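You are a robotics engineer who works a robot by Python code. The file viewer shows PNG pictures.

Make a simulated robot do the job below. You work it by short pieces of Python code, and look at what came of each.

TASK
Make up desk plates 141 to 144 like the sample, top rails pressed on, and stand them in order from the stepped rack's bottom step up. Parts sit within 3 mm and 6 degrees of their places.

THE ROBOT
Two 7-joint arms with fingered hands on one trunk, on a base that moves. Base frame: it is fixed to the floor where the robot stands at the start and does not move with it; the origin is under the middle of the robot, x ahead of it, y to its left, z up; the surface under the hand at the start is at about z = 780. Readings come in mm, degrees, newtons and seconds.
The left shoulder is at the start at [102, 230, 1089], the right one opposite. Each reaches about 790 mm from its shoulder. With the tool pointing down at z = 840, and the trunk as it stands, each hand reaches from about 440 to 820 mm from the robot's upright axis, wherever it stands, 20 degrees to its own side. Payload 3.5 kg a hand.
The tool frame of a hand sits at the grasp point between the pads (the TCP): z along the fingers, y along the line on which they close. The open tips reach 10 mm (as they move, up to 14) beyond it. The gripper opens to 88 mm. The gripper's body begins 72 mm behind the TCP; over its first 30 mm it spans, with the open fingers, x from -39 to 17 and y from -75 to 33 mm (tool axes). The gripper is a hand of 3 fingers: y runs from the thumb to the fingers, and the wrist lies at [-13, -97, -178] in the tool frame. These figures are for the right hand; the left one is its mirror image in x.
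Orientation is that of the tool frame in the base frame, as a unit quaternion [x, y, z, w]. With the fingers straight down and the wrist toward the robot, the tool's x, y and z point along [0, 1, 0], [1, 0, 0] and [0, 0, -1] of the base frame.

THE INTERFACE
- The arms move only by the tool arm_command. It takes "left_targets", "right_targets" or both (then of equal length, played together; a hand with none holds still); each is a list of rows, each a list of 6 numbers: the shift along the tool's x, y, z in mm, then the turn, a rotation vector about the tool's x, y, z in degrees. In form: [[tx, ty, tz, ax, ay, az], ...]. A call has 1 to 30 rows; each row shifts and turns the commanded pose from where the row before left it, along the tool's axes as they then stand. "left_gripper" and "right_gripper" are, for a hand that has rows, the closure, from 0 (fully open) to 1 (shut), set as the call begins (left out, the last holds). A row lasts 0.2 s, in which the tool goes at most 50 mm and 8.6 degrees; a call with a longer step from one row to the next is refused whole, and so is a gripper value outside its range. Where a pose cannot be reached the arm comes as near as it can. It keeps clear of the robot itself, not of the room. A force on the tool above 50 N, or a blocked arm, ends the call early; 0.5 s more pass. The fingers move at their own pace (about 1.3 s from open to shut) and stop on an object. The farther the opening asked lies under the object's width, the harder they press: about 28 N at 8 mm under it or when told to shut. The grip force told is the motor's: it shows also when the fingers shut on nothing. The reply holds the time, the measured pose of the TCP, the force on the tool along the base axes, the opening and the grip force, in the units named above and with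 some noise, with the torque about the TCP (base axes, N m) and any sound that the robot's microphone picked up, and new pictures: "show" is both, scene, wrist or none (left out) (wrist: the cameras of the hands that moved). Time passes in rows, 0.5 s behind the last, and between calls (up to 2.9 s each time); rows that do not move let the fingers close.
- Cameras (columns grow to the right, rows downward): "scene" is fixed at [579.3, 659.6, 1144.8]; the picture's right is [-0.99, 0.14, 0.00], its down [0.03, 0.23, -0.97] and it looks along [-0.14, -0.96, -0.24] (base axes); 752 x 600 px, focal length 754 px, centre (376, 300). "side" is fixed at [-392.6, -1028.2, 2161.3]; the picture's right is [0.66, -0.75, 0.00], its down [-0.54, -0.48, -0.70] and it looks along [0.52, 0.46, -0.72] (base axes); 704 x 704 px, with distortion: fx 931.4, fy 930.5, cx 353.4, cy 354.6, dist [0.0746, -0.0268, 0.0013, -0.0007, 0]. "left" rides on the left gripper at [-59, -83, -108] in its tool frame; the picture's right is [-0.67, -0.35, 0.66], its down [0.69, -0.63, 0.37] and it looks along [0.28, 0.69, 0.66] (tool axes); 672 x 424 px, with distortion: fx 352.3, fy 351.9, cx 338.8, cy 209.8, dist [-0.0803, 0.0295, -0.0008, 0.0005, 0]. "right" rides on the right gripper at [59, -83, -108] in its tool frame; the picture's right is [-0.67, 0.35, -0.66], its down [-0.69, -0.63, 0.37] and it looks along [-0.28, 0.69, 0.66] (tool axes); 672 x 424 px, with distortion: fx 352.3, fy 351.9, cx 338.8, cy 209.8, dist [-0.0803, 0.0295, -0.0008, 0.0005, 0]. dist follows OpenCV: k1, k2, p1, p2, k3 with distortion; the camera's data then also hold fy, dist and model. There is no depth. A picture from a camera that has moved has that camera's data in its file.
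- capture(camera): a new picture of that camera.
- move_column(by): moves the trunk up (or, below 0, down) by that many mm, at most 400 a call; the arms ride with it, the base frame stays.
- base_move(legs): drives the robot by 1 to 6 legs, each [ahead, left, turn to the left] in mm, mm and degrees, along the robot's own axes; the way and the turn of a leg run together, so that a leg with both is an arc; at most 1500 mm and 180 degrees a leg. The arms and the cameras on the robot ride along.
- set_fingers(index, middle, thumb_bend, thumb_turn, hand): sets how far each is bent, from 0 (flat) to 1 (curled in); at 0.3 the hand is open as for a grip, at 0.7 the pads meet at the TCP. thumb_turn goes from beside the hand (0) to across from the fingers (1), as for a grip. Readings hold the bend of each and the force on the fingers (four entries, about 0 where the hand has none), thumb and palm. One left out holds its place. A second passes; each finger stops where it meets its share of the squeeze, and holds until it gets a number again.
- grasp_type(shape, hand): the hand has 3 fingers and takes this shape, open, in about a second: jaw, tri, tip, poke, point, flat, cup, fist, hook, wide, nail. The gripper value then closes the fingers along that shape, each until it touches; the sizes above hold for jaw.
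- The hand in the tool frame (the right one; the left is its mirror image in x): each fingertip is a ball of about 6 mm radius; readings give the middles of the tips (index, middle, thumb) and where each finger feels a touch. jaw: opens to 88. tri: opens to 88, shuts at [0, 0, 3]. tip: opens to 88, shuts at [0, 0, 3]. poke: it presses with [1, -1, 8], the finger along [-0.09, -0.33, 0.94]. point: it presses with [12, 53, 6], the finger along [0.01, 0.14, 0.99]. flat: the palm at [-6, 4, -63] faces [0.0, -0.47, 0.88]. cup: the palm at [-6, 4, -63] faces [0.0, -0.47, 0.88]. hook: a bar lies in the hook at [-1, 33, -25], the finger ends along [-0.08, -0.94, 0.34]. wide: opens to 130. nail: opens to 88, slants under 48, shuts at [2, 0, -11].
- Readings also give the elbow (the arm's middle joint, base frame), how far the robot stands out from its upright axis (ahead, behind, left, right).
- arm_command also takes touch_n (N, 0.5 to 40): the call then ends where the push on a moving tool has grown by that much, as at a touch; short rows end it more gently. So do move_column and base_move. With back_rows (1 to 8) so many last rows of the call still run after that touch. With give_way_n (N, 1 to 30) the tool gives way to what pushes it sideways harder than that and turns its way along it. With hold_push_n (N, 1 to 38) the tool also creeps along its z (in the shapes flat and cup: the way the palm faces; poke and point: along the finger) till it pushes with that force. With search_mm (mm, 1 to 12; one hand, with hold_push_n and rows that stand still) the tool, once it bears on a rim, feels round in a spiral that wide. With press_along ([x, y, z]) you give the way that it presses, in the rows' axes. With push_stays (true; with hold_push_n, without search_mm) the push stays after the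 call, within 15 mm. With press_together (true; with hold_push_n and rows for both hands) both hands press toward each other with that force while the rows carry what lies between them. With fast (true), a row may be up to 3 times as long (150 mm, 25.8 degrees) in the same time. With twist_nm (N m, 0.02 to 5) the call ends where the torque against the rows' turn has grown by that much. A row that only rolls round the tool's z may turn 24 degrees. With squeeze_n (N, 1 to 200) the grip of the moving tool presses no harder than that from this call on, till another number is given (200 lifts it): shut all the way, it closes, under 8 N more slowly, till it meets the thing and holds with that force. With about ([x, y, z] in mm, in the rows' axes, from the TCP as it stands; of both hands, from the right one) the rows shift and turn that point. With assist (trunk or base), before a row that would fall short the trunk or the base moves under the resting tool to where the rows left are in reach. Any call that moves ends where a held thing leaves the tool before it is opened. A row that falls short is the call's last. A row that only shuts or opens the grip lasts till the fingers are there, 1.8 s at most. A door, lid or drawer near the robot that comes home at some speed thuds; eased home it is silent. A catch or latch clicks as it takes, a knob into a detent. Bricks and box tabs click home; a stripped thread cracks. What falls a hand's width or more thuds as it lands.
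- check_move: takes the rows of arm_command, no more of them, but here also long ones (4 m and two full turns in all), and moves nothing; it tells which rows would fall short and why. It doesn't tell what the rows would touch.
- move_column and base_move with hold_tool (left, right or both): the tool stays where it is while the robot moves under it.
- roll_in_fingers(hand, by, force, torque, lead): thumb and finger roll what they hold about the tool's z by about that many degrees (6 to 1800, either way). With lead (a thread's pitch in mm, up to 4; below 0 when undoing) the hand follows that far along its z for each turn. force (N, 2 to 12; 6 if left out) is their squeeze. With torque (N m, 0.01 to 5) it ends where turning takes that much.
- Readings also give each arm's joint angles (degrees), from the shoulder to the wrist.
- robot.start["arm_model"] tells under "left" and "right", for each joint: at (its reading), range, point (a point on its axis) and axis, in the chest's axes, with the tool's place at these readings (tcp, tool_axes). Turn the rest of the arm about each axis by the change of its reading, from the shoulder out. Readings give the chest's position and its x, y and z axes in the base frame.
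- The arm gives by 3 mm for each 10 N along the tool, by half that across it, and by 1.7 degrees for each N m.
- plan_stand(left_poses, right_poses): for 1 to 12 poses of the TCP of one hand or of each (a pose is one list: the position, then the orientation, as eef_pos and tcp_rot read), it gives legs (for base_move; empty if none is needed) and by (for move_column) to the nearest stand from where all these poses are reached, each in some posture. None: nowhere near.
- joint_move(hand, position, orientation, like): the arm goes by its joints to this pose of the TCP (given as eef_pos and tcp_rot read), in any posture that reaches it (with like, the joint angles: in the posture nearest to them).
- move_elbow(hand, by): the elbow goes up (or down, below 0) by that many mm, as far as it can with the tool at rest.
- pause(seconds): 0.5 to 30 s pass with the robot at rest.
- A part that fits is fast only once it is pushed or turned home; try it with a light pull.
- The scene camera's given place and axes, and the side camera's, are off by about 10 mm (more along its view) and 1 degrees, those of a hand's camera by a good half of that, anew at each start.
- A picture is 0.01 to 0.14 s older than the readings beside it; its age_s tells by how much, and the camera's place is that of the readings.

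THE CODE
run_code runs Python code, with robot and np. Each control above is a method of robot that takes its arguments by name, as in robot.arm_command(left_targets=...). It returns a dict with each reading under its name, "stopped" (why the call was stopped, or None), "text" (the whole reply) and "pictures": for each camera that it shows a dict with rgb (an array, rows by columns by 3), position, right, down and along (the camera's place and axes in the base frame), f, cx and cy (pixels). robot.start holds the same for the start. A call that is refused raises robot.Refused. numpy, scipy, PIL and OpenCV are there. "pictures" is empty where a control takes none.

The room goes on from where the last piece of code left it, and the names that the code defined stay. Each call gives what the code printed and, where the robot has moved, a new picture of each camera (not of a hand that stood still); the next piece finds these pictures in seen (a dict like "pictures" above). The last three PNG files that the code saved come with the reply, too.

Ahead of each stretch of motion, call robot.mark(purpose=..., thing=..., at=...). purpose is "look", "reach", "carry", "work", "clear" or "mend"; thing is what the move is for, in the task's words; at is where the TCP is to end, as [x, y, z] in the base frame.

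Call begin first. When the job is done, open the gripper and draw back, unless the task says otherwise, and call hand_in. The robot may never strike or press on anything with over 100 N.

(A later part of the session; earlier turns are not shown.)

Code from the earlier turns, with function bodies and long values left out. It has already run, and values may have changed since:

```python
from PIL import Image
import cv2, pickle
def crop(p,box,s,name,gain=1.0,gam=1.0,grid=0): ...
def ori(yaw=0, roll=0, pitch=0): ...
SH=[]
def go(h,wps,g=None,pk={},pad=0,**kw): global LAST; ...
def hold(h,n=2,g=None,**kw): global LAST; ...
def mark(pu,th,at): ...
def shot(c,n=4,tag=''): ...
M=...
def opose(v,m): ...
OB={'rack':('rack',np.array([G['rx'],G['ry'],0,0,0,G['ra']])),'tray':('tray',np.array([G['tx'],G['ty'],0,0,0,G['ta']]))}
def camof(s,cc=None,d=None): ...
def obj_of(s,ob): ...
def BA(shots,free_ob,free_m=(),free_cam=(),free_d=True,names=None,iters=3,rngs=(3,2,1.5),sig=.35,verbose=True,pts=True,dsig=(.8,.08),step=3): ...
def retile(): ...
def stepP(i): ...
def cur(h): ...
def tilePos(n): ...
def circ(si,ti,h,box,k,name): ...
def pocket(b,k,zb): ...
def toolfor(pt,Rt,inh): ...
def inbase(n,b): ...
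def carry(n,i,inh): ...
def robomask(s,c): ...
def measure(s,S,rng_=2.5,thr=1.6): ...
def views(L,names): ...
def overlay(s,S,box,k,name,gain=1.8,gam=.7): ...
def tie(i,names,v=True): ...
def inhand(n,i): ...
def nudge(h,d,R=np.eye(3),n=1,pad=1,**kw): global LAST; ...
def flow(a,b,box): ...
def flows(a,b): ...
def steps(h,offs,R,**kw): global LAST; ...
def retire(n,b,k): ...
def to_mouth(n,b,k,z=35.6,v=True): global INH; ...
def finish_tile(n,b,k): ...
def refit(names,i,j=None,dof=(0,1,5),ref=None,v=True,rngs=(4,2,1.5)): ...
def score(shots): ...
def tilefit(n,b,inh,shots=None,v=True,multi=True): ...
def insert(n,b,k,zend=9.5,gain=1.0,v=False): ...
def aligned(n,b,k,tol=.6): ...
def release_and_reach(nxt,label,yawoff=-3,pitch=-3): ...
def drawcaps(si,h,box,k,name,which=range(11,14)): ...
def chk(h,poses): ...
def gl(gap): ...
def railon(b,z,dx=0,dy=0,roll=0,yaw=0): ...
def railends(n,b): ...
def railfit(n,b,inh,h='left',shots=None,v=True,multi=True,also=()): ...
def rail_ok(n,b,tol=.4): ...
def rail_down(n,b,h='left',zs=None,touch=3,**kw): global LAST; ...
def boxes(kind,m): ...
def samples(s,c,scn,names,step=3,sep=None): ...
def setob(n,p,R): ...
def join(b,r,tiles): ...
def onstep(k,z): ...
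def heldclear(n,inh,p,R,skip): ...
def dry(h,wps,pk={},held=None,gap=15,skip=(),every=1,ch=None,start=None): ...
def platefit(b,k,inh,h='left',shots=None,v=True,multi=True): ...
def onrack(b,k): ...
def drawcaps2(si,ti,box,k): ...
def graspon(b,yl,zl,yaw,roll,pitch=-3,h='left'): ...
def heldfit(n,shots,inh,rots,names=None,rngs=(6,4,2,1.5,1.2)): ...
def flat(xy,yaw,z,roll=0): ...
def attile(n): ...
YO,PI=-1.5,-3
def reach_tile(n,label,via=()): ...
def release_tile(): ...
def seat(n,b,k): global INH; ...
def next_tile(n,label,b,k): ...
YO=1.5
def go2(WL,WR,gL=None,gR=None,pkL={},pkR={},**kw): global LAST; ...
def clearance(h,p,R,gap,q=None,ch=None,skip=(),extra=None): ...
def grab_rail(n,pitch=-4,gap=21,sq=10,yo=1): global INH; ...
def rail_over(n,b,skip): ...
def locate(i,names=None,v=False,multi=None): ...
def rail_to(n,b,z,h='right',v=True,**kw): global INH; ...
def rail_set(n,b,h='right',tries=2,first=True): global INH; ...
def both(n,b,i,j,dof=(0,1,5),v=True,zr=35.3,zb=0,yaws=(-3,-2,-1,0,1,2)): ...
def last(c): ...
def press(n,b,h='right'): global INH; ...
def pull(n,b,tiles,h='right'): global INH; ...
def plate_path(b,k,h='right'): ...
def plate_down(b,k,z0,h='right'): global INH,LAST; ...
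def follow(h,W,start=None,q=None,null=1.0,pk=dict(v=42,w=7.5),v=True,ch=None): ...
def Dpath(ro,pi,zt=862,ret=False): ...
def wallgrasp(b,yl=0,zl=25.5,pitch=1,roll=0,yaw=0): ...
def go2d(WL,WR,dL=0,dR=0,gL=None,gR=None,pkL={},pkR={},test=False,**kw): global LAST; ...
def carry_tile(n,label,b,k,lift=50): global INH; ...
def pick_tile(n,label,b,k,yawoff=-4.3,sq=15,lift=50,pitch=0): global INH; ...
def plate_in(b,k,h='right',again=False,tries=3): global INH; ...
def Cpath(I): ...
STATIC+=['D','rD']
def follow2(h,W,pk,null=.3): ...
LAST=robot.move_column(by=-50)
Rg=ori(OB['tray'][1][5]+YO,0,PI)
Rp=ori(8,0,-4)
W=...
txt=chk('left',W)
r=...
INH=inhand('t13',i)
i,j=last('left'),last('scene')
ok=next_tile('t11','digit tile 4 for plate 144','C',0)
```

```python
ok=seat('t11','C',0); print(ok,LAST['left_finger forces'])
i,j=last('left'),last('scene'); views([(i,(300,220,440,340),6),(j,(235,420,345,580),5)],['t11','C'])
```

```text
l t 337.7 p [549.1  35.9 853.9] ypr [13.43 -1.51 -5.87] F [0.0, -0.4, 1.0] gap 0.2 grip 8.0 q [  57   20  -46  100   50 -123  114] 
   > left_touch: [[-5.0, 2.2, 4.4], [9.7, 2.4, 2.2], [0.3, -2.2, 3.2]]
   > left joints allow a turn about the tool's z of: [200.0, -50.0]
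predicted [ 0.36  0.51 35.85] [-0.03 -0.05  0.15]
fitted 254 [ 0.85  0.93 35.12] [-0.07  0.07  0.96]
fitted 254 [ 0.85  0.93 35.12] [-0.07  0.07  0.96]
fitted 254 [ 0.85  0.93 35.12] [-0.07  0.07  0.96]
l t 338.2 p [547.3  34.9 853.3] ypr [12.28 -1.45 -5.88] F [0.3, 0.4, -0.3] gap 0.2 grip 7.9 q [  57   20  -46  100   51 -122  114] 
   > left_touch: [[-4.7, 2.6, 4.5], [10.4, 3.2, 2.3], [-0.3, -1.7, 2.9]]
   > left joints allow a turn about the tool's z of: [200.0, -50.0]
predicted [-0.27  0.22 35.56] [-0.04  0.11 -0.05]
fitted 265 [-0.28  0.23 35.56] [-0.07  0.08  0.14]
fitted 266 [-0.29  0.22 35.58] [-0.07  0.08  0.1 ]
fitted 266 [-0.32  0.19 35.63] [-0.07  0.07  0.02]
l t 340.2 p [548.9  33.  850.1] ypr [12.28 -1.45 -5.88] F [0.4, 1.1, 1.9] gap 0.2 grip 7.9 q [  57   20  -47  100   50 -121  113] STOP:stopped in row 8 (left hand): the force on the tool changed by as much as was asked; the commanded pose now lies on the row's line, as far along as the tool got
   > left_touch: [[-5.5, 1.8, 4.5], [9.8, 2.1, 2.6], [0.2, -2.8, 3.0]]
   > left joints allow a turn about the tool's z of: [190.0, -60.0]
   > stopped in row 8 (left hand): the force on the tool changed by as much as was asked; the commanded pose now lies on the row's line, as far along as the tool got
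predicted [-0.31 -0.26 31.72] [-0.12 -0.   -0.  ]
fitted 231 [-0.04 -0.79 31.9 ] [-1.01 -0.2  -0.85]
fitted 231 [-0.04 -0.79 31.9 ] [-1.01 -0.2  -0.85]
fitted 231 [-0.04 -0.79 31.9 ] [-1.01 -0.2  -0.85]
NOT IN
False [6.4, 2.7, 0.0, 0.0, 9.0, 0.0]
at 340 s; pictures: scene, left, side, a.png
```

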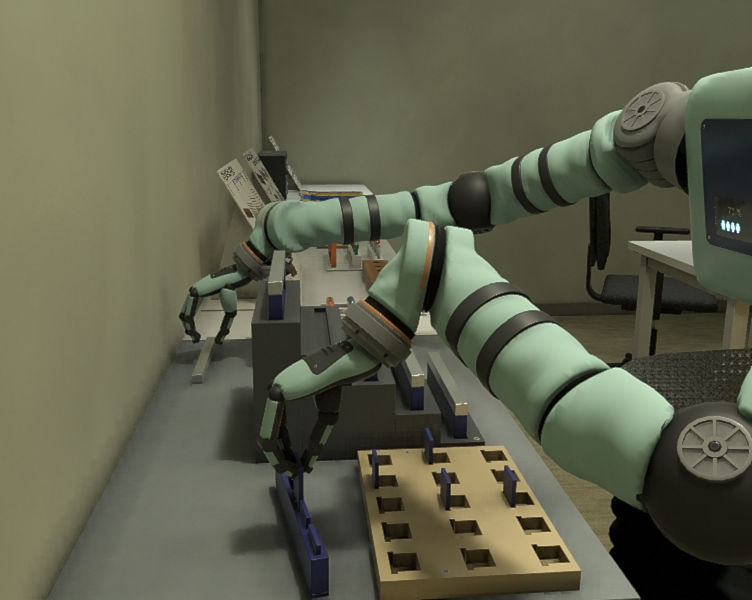

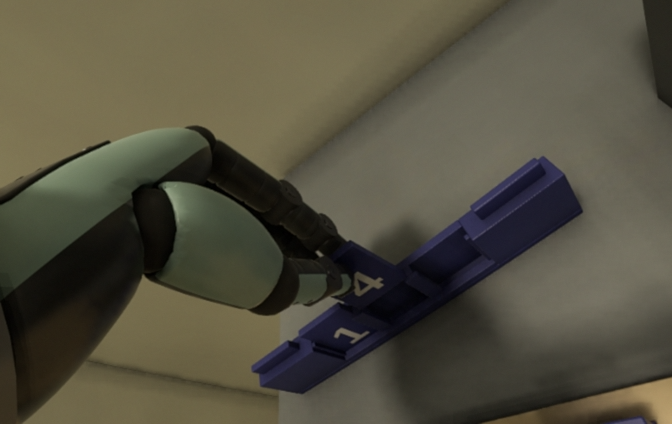

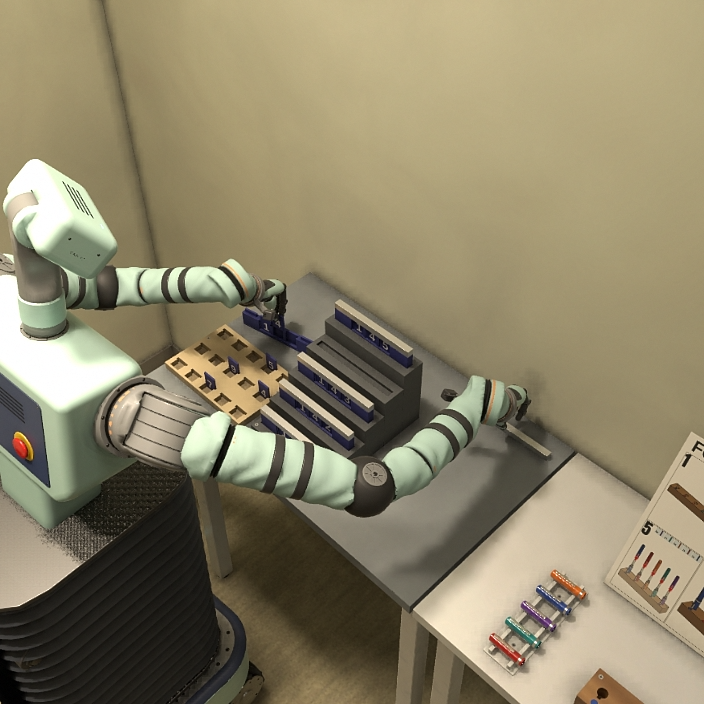

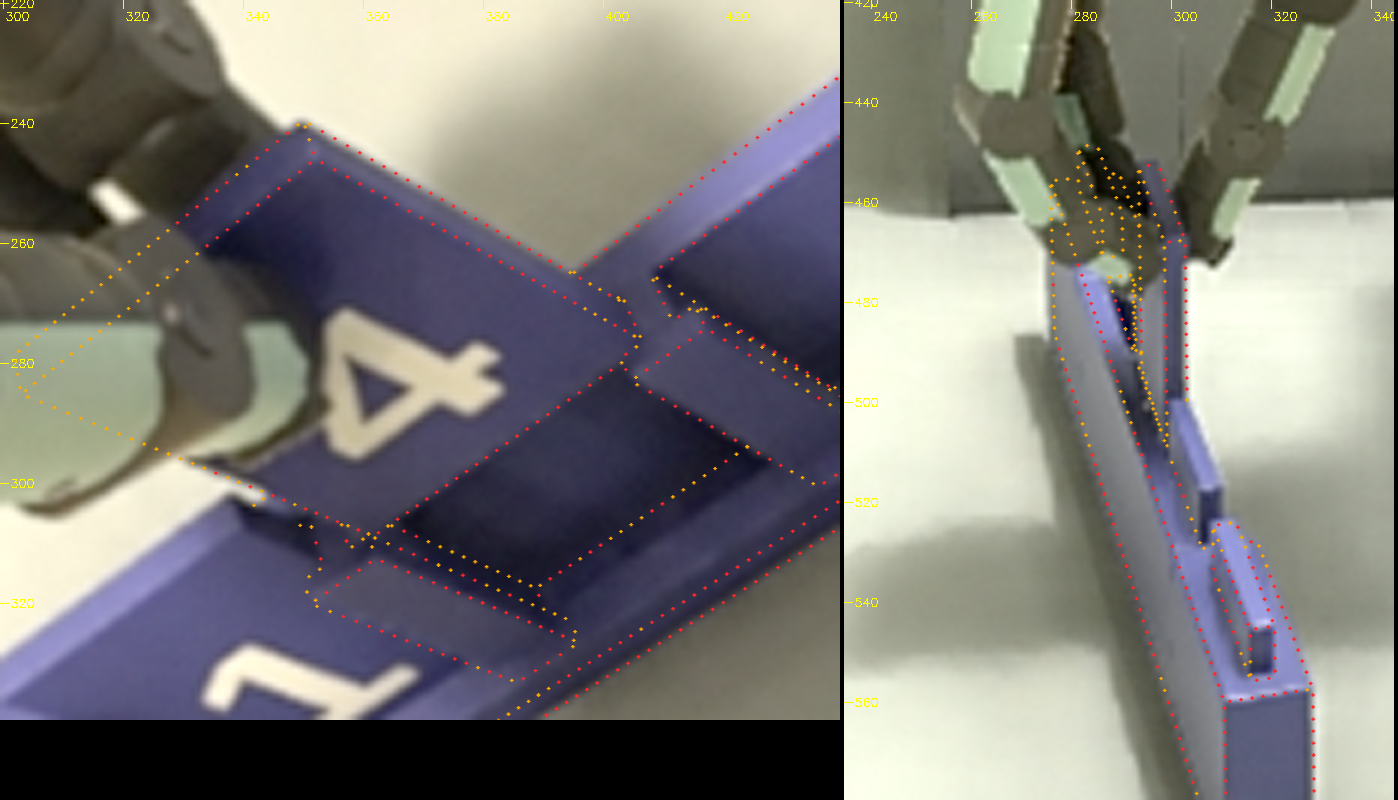

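```python
crop(SH[i],(335,245,425,325),10,'b.png',2,.7)
```

```text
at 340 s; pictures: b.png
```

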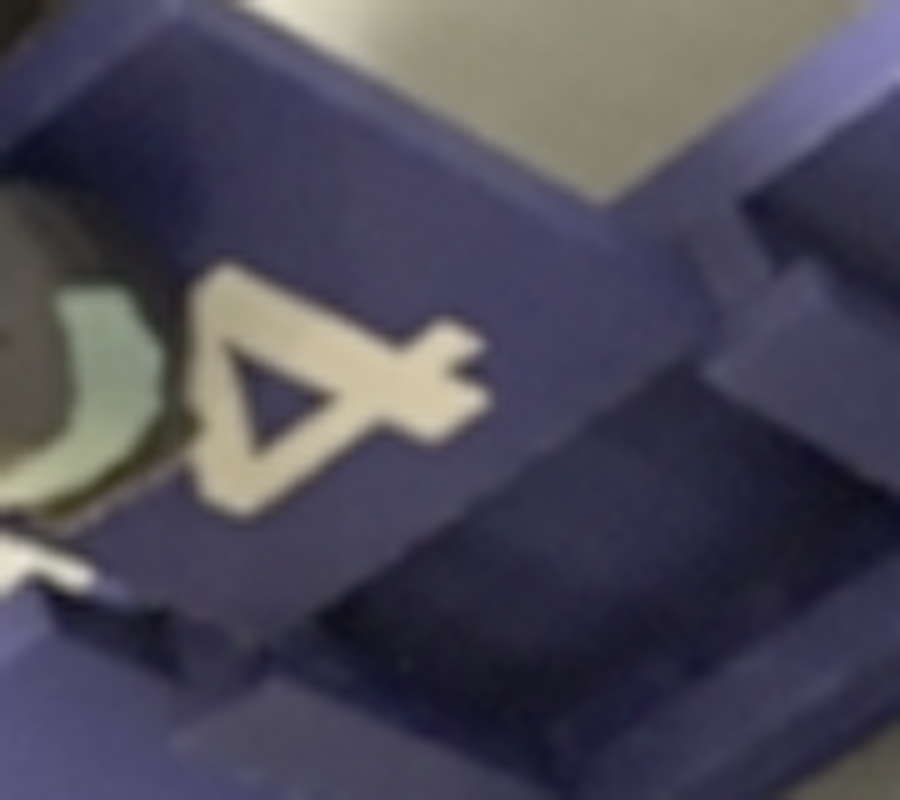

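```python
INH=inhand('t11',i); Rb=opose(OB['C'][1],M)[1]; p,R=cur('left')
mark('mend','digit tile 4 for plate 144',p-[0,0,22.5])
ex,ey=0.0,0.9
steps('left',[[0,.3,.9],[ex,ey,1.3],[ex,ey,.6]]+[[ex,ey,-z] for z in (.3,1.2,2.2,3.5,5.5,8.5,13,17.5,20.5,22.5)],Rb,touch_n=2.0)
i,j=tilefit('t11','C',INH,v=False,multi=bool(LAST['stopped']))
views([(i,(300,220,440,340),6),(j,(235,420,345,580),5)],['t11','C'])
```

```text
l t 343.2 p [548.6  34.7 826.9] ypr [12.29 -1.43 -5.72] F [0.5, 0.4, -0.1] gap 0.2 grip 7.8 q [  55   21  -49   98   46 -117  112] 
   > left_touch: [[-5.2, 1.3, 3.6], [9.8, 3.0, 1.8], [-1.3, -2.2, 2.7]]
   > left joints allow a turn about the tool's z of: [180.0, -60.0]
predicted [-0.43 -0.61  9.69] [-1.35  0.47 -0.96]
fitted 115 [0.25 0.02 9.42] [ 0.42 -0.75 -0.85]
at 343 s; pictures: scene, left, side, a.png
```

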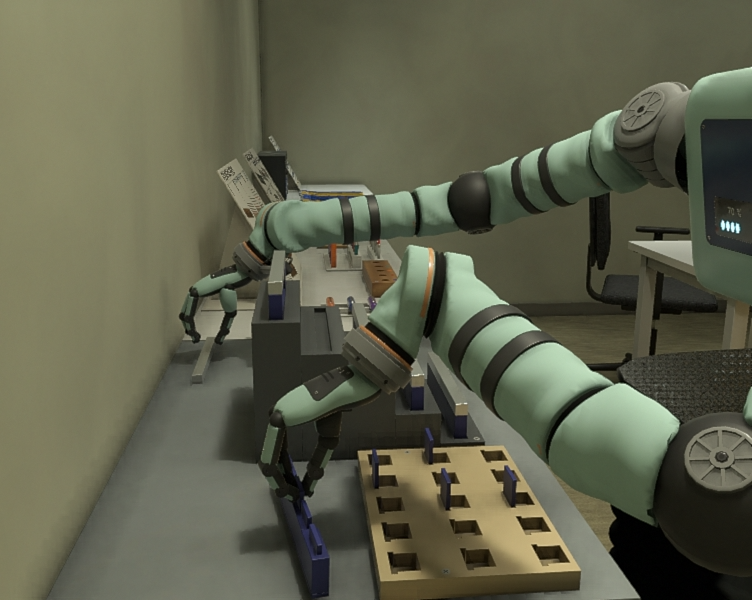

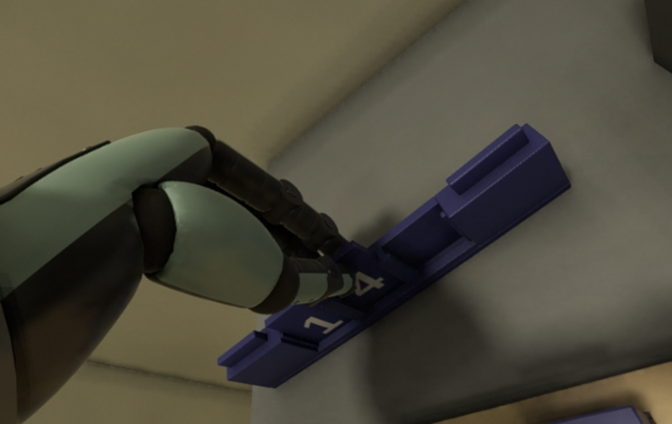

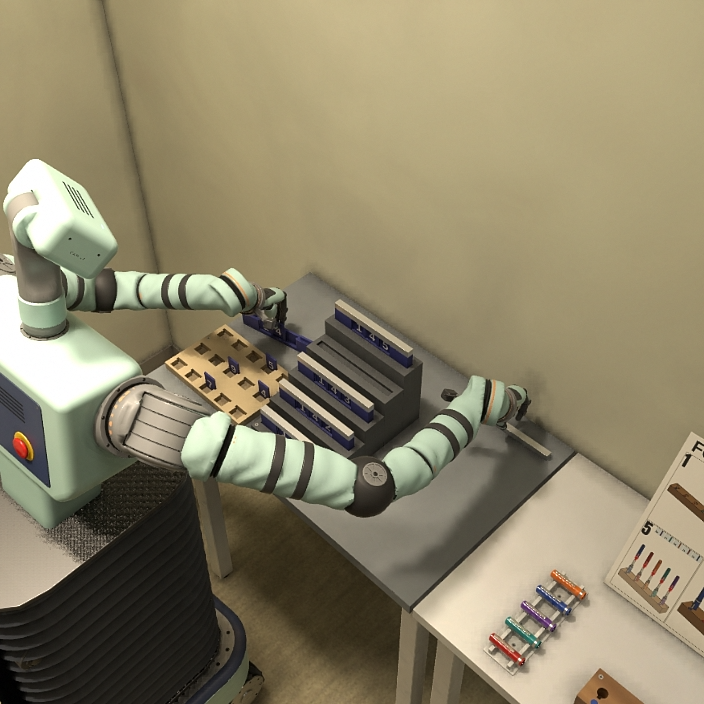

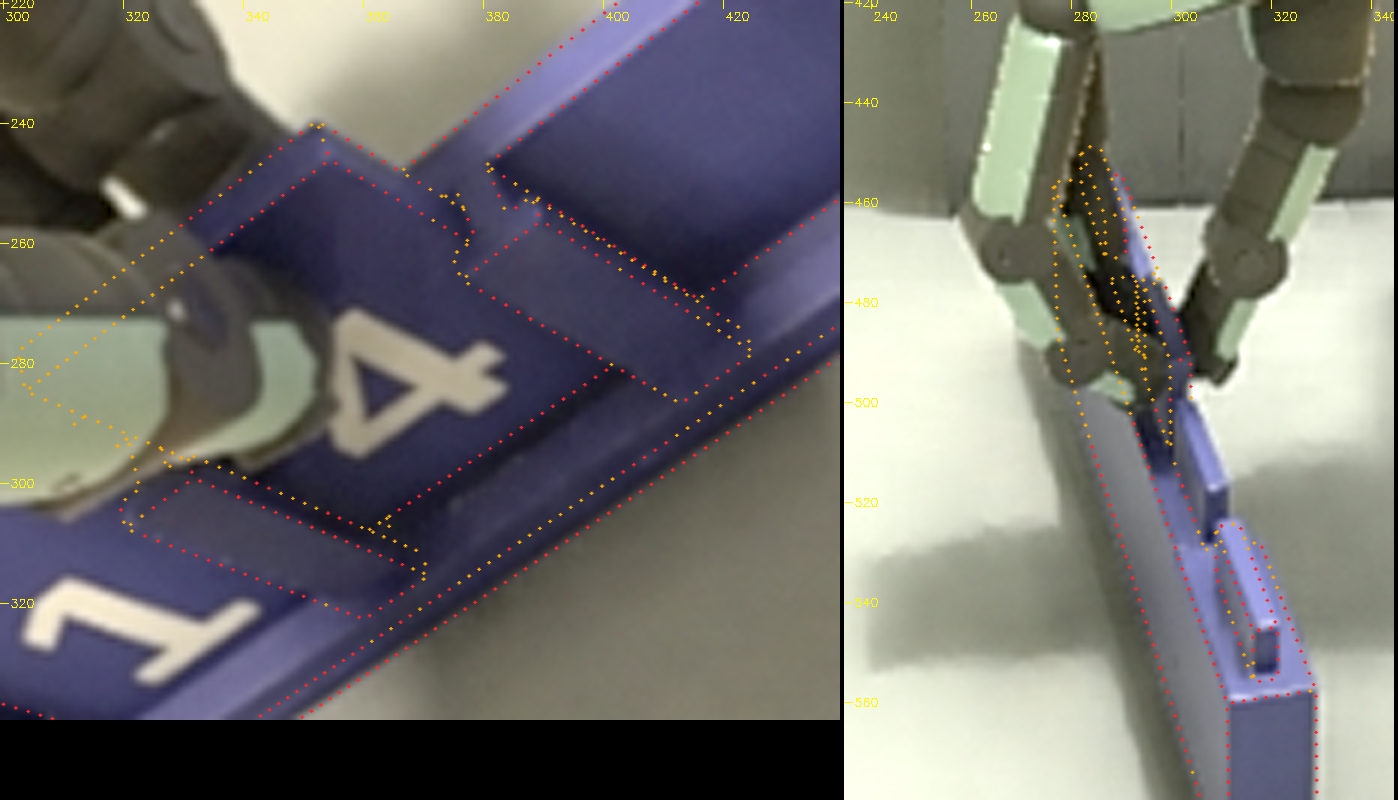

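```python
retire('t11','C',0)
ok=next_tile('t10','last digit tile 4 for plate 144','C',-1); print(ok, LAST['left_finger forces'])
if ok:
    i,j=last('left'),last('scene'); refit(['C'],i,j); i,j=tilefit('t10','C',INH,shots=(i,j),v=False); INH=inhand('t10',i)
    views([(i,(230,190,530,424),3),(j,(265,425,335,600),4)],['t10','C','t11','t13'])
```

```text
l t 344.8 p [549.5  35.  829. ] ypr [12.29 -1.43 -5.72] F [0.2, -0.4, 0.5] gap 21.7 grip 0.1 q [  55   21  -49   98   46 -117  112] 
   > left joints allow a turn about the tool's z of: [180.0, -60.0]
l t 347.2 p [410.9 -63.1 845.5] ypr [-1.86  0.13 -3.  ] F [-0.2, 0.8, 0.3] gap 21.7 grip 0.1 q [  60   12  -64  112   65 -140  135] 
   > left joints allow a turn about the tool's z of: [330.0, -10.0]
t10 moved by [-0.19  0.7 ] hand at [-0.52 -0.7  21.13]
l t 348.0 p [410.6 -64.  823.1] ypr [-1.86  0.13 -3.  ] F [0.4, 0.2, 0.5] gap 21.7 grip 0.2 q [  59   13  -67  110   60 -134  132] 
   > left joints allow a turn about the tool's z of: [330.0, -20.0]
l t 349.6 p [410.4 -64.1 823.3] ypr [-1.87 -0.03 -3.  ] F [-0.9, 0.2, 0.5] gap 0.6 grip 7.8 q [  59   13  -67  110   60 -134  132] 
   > left_mean force: [-0.13, -0.07, 0.07]
   > left_touch: [[-4.0, 2.3, 3.3], [8.8, 2.0, 2.8], [0.0, -0.8, 2.9]]
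   > right_mean force: [0.13, 0.1, 0.01]
   > left joints allow a turn about the tool's z of: [330.0, -20.0]
in hand [ 0.34 -0.14 -1.57] [3.7, 3.5, 0.0, 0.0, 7.5, 0.1]
l t 352.4 p [554.3   3.1 860.7] ypr [ 8.27 -0.21 -2.91] F [-0.2, 0.4, 0.2] gap 0.2 grip 8.3 q [  67   22  -54   94   60 -118  116] 
   > left_touch: [[-4.7, 2.1, 3.6], [8.0, 0.9, 2.8], [-0.2, -2.7, 3.0]]
   > left joints allow a turn about the tool's z of: [150.0, -40.0]
predicted [ -0.15 -33.02  44.31] [-0.05  0.21  0.13]
fitted 257 [  0.11 -33.69  43.82] [-0.42  2.06  4.65]
fitted 257 [  0.12 -33.69  43.82] [-0.42  2.06  4.65]
fitted 257 [  0.12 -33.69  43.82] [-0.42  2.06  4.65]
True [4.3, 3.0, 0.0, 0.1, 7.4, 0.0]
C [550.61  35.05   0.     0.     0.     7.02]
predicted [ -0.16 -33.78  44.27] [-0.63  2.01  4.53]
fitted 283 [ -0.55 -34.01  44.84] [-0.58  1.82  4.52]
fitted 283 [ -0.55 -34.01  44.84] [-0.58  1.82  4.52]
fitted 283 [ -0.55 -34.01  44.84] [-0.58  1.82  4.52]
at 352 s; pictures: scene, left, side, b.png, a.png
```

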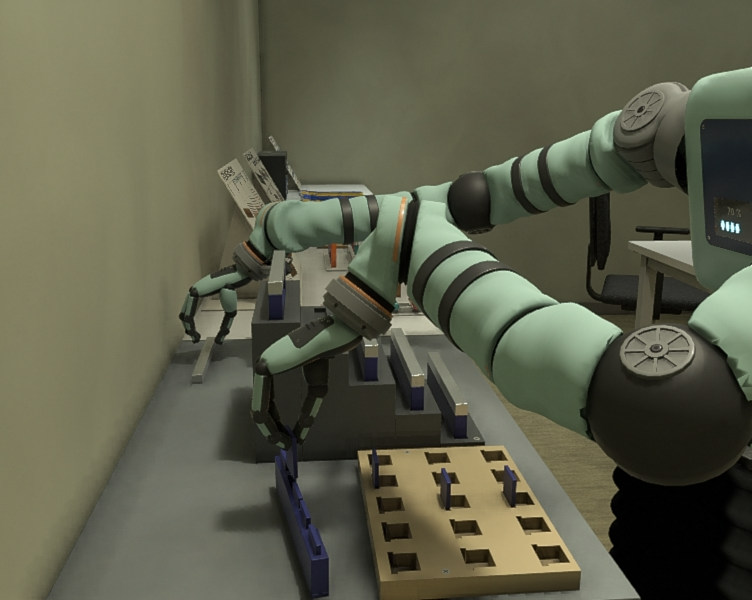

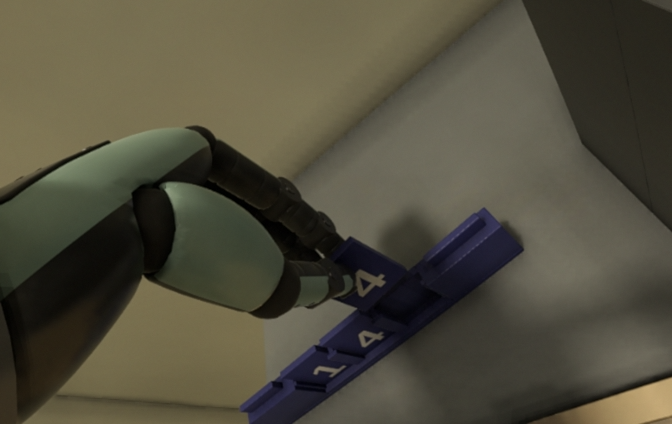

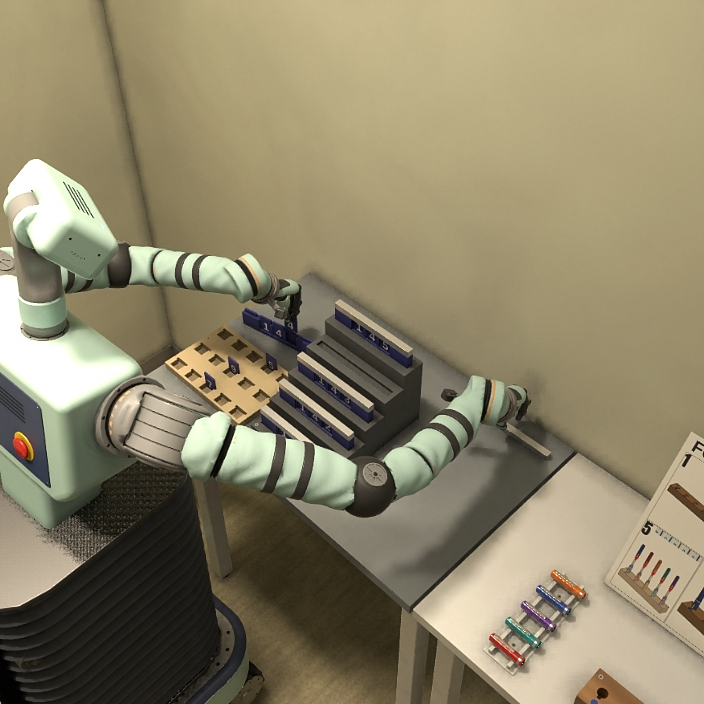

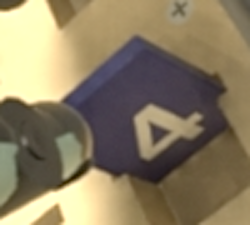

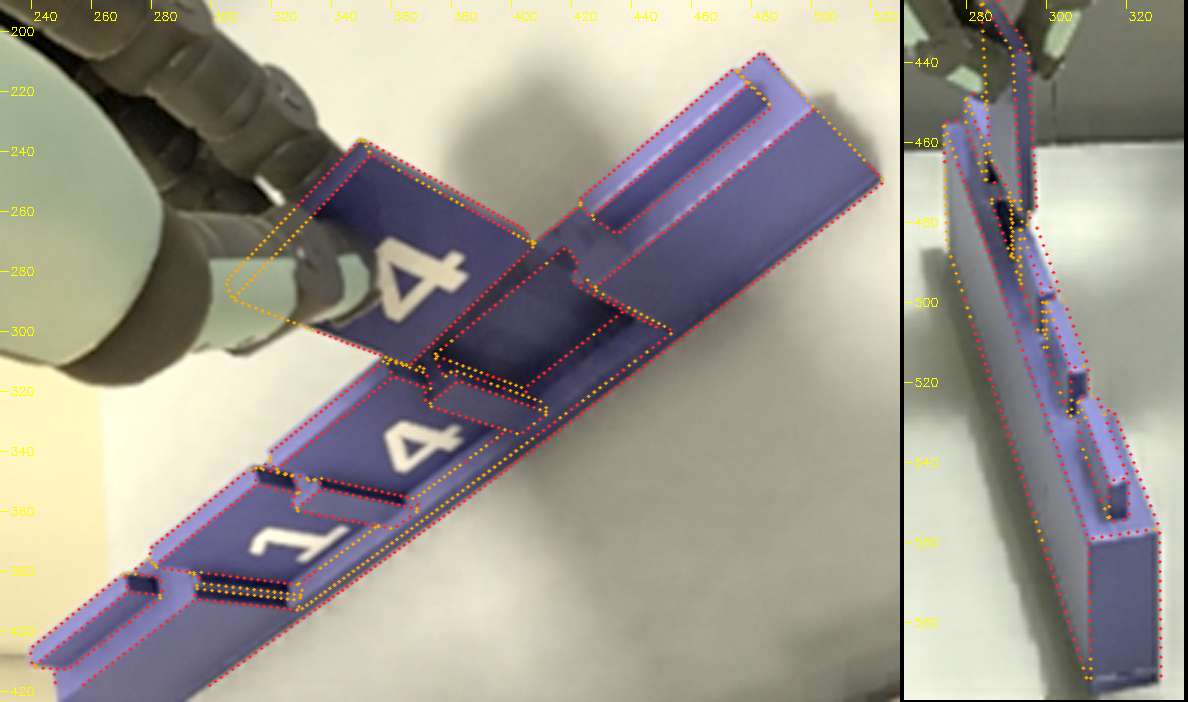

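```python
ok=seat('t10','C',-1); print(ok,LAST['left_finger forces'])
i,j=last('left'),last('scene'); views([(i,(300,220,440,340),6),(j,(235,420,345,580),5)],['t10','C'])
```

```text
l t 353.7 p [554.8   2.  852.6] ypr [ 3.75  0.49 -4.88] F [0.1, -0.2, -0.3] gap 0.2 grip 7.8 q [  66   23  -57   95   56 -112  111] 
   > left_touch: [[-4.5, 1.7, 3.4], [7.8, 0.7, 2.8], [0.3, -3.2, 3.1]]
   > left joints allow a turn about the tool's z of: [150.0, -60.0]
predicted [ -0.08 -34.51  35.15] [ 0.12 -0.19  0.05]
fitted 252 [ -0.08 -34.36  35.14] [ 0.49 -0.05  0.07]
fitted 252 [ -0.08 -34.36  35.14] [ 0.49 -0.05  0.07]
fitted 252 [ -0.08 -34.36  35.14] [ 0.49 -0.05  0.07]
l t 357.5 p [554.8   1.9 826.6] ypr [ 3.75  0.49 -4.88] F [-0.2, 0.2, 0.1] gap 0.1 grip 8.2 q [  65   23  -59   94   52 -108  110] 
   > left_touch: [[-4.8, 2.6, 2.8], [8.6, 1.2, 3.1], [-0.6, -3.2, 3.1]]
   > left joints allow a turn about the tool's z of: [150.0, -70.0]
predicted [ -0.51 -33.86  10.17] [0.48 0.   0.11]
fitted 95 [  1.62 -32.23  10.24] [ 2.51 -2.92  2.04]
NOT IN
False [4.4, 3.1, 0.0, 0.1, 7.4, 0.0]
at 358 s; pictures: scene, left, side, a.png
```

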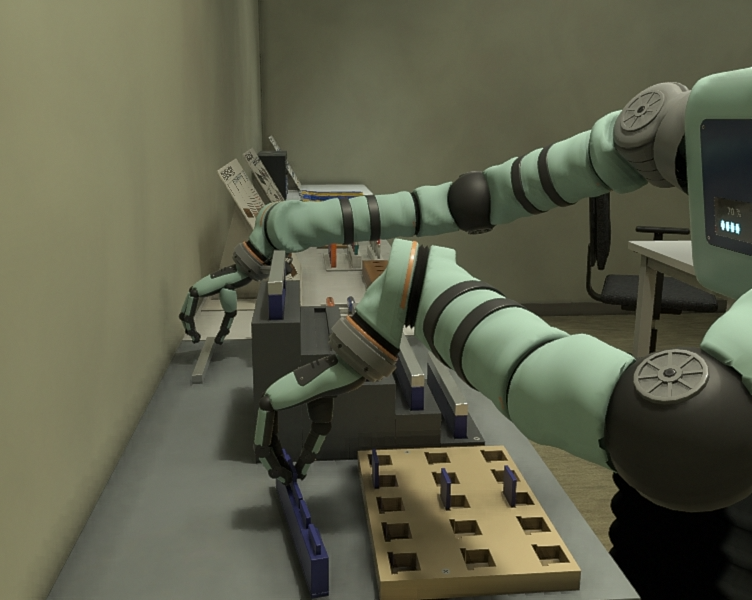

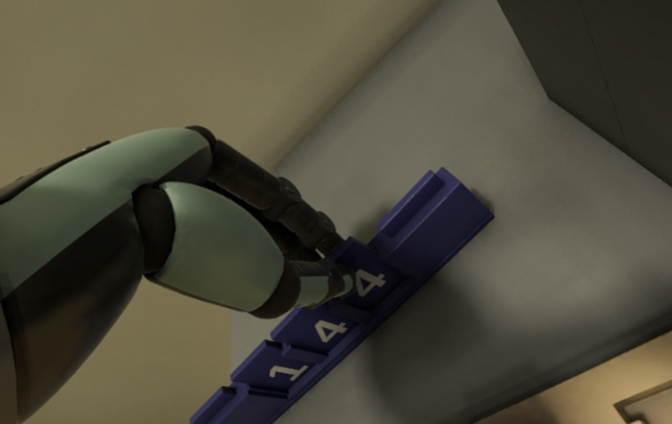

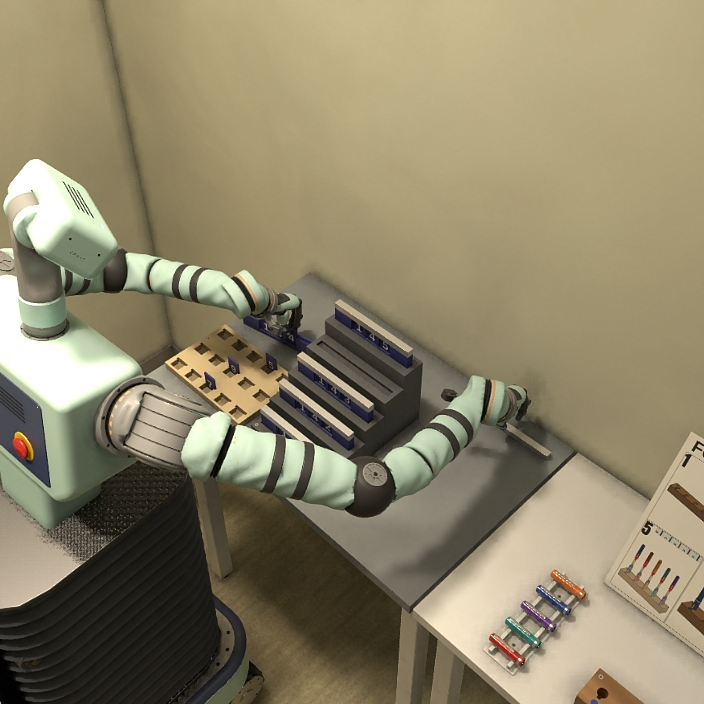

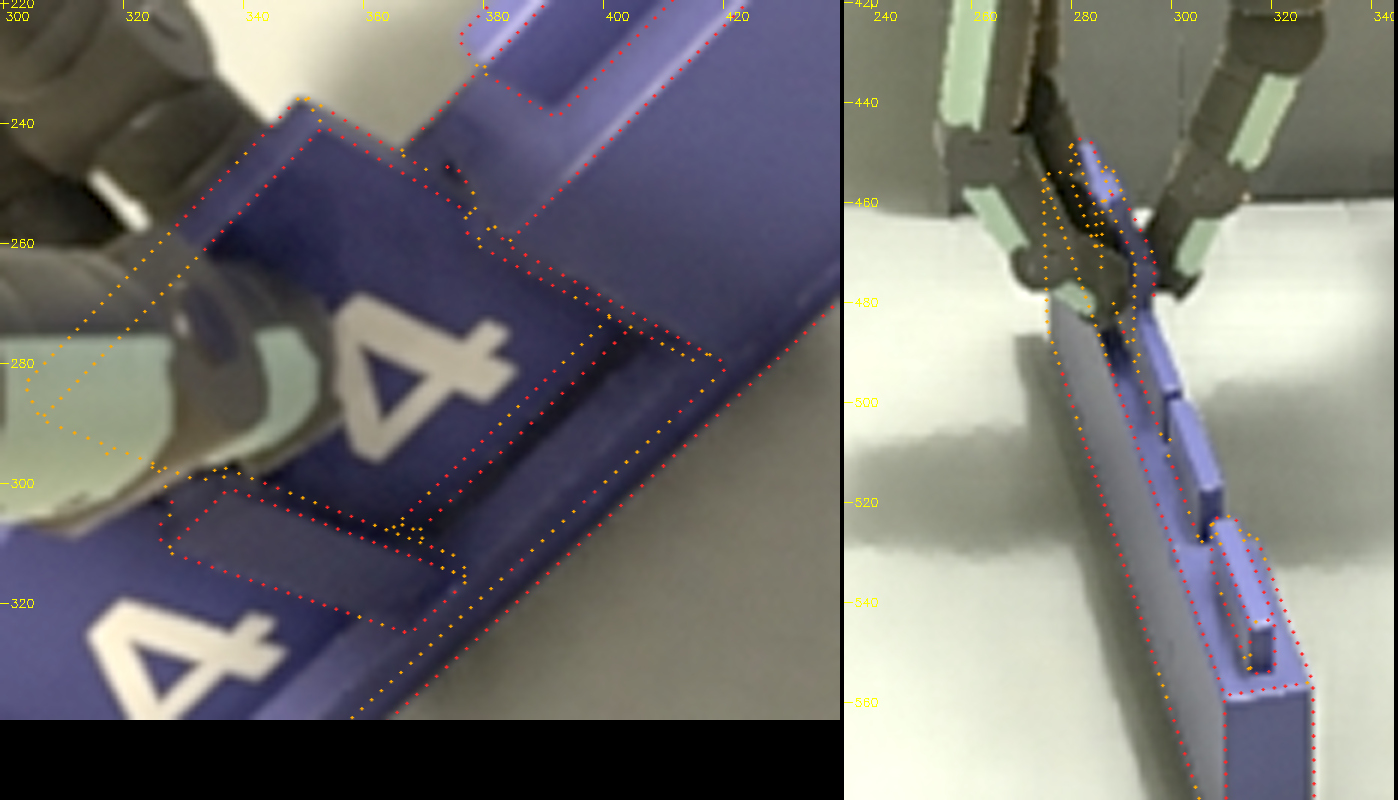

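```python
retire('t10','C',-1)
p,R=cur('left'); P2=([455,265,915],ori(-3,0,-3)); Wl=[([505,90,895],ori(2,0,-3)),P2]
txt=chk('left',[(p+[0,0,34],R)]+Wl); print(txt); assert txt.startswith('every')
via=release_tile()
go('left',via+Wl,pk=dict(v=40,acc=11,rad=18))
i=shot('right'); j=shot('scene'); locate(i,v=True); print(OB['r3'][1], cur('right')[0])
c=camof(SH[i]); Y=np.linspace(-590,-330,27); Xw=np.c_[711.5+(Y+595)*.053,Y,np.full(27,M['zt'])]
a=crop(SH[i],(0,0,672,424),2,None,1.8,.8)
for dx,col in ((0,(255,0,0)),(-5,(0,160,0)),(5,(0,0,255))):
    for u_,w_ in c.proj(Xw+[dx,0,0]): cv2.circle(a,(int((u_+.5)*2),int((w_+.5)*2)),2,col,-1)
Image.fromarray(a).save('b.png')
```

```text
every row is in reach
l t 359.1 p [555.2   2.  827.1] ypr [ 3.75  0.49 -4.88] F [-0.2, 0.0, -0.6] gap 18.4 grip 0.1 q [  65   23  -59   94   52 -108  110] 
   > left joints allow a turn about the tool's z of: [150.0, -70.0]
l t 362.5 p [452.7 266.3 916.2] ypr [-2.59  0.06 -2.75] F [-0.3, -0.4, 0.0] gap 18.7 grip 0.0 q [ 34  76 -24 135  74 -91  86] 
   > left joints allow a turn about the tool's z of: [150.0, -50.0]
locate 241 [281, 281, 281, 281, 272] [ 1.55  0.55 -1.18  0.03 -0.1  -0.05]
[ 665.18 -472.26    0.      0.      0.     -2.75] [ 658.65 -470.83  819.2 ]
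at 363 s; pictures: scene, left, side, b.png
```

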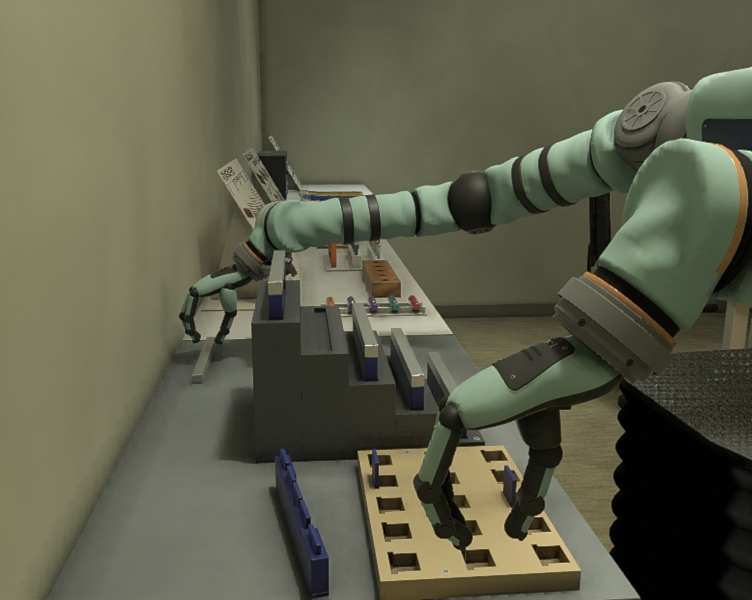

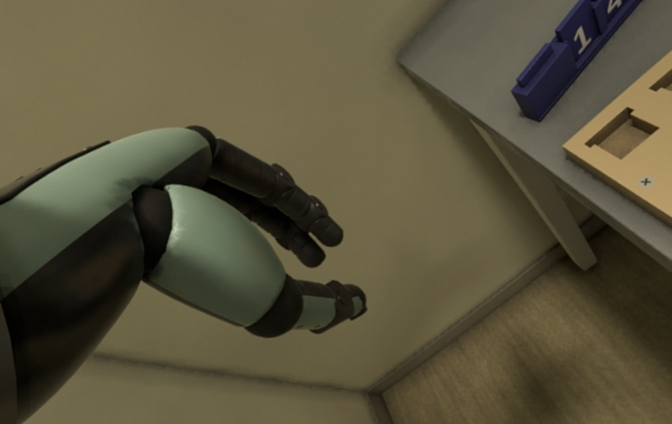

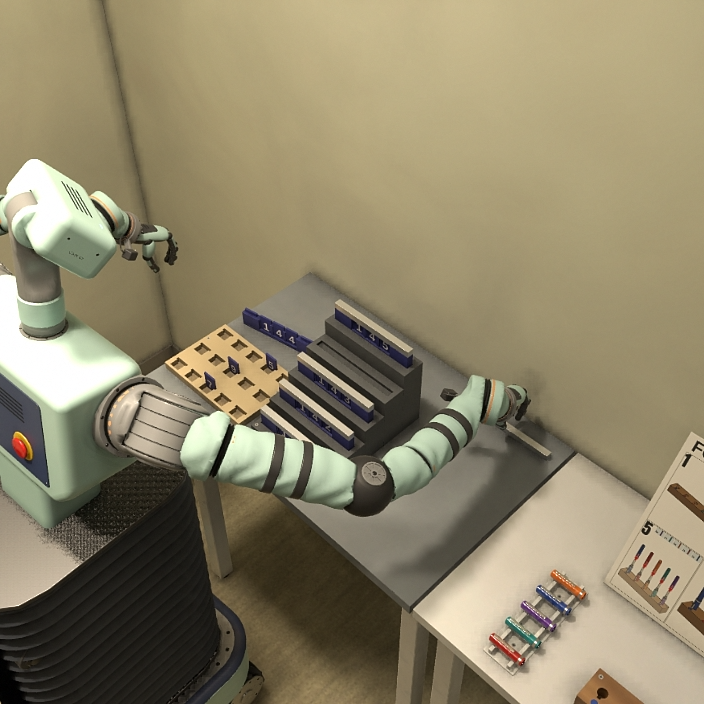

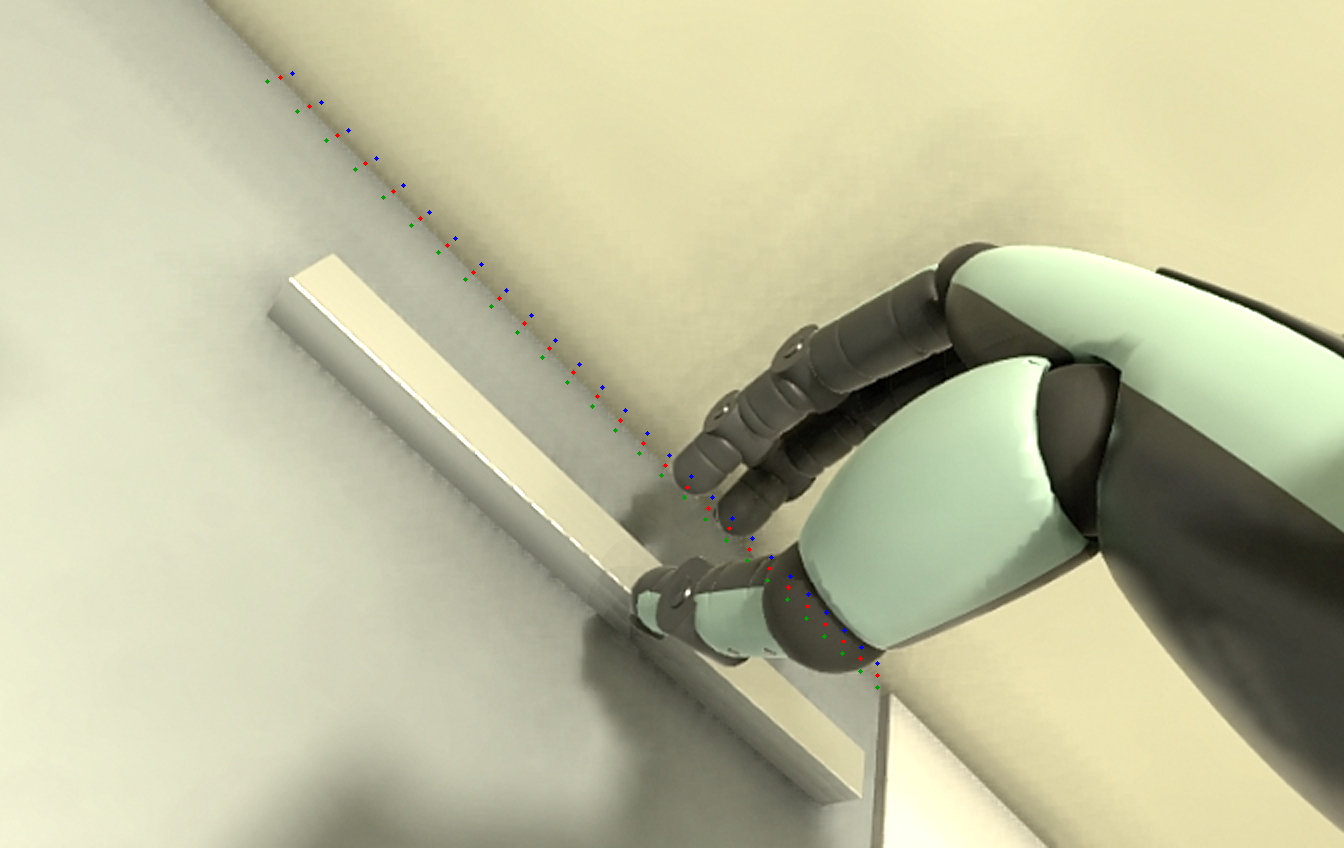

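```python
rp=opose(OB['r3'][1],M)[0]; mark('reach','top rail for plate 144',rp+[0,0,12.4])
Rg=ori(OB['r3'][1][5]+1,0,-8); pg=rp+[-.7,0,12.5]+Rg@[1,0,0]
go('right',[(pg+[0,0,15],Rg),(pg,Rg)],g=gl(22.5),pk=dict(v=8,acc=4,vend=2.5,rad=3))
hold('right',1,g=1.0,squeeze_n=10); print(LAST['right_fingertips'],LAST['right_finger forces'])
i=shot('right'); SH[i]['d']=SH[241]['d'].copy(); STATIC.remove('r3'); INH=inhand('r3',i)
heldfit('r3',[i],INH,[[0,b,c] for c in (-3,0,3) for b in (-4,0)]); INH=inhand('r3',i); print(INH[0])
p,R=cur('right'); pa,Ra=toolfor(*railon('C',53),INH)
W=[(p+[-2,0,35],R),([570,-468,895],R),([440,-405,950],R),([425,-200,958],Ra),([440,-10,950],Ra),([510,36,915],Ra),(pa+[0,0,18],Ra),(pa,Ra)]; K=dict(v=40,w=5,acc=10,rad=22,vend=4)
dry('right',W,K,'r3',gap=12,skip=['r3'])
views([(i,(52,60,502,424),2)],['r3'])
```

```text
r t 364.1 p [ 663.1 -470.6  792.7] ypr [-1.77  0.29 -7.95] F [-0.5, -1.0, 2.0] gap 19.5 grip 0.0 q [ 48  56 -32  55  76 -44  13] 
   > right_touch: [-, -, [3.3, -20.2, 10.1]]
   > right joints allow a turn about the tool's z of: [90.0, -30.0]
r t 366.0 p [ 663.2 -471.4  790.8] ypr [-1.77  0.21 -8.03] F [-0.3, 1.4, 0.3] gap 8.9 grip 9.4 q [ 48  56 -32  54  77 -43  12] 
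   > left_mean force: [0.07, -0.01, 0.1]
   > right_mean force: [-0.1, 0.06, 1.19]
   > right_touch: [[4.7, 6.5, 2.3], [-9.7, 6.1, 2.9], [-0.2, -9.3, 3.2]]
   > right joints allow a turn about the tool's z of: [90.0, -30.0]
[[4.8, 9.1, 3.9], [-8.5, 9.7, 2.9], [-0.1, -12.5, 3.1]] [6.4, 3.5, 0.1, 0.0, 10.3, 0.0]
r3 [247, 247, 247, 247] [ 664.57 -472.98   -0.72    0.34   -1.11   -2.73] end heights -0.1525311712742905 -1.27812231460382
[-1.68 -1.75 12.05]
rows 26 arm (12.3, 't11', 8, 25) held (25.9, 'rack', 7) end q [  63   18  -53   92   46 -100   93] 0.1
every row is in reach
at 366 s; pictures: scene, right, side, a.png
```

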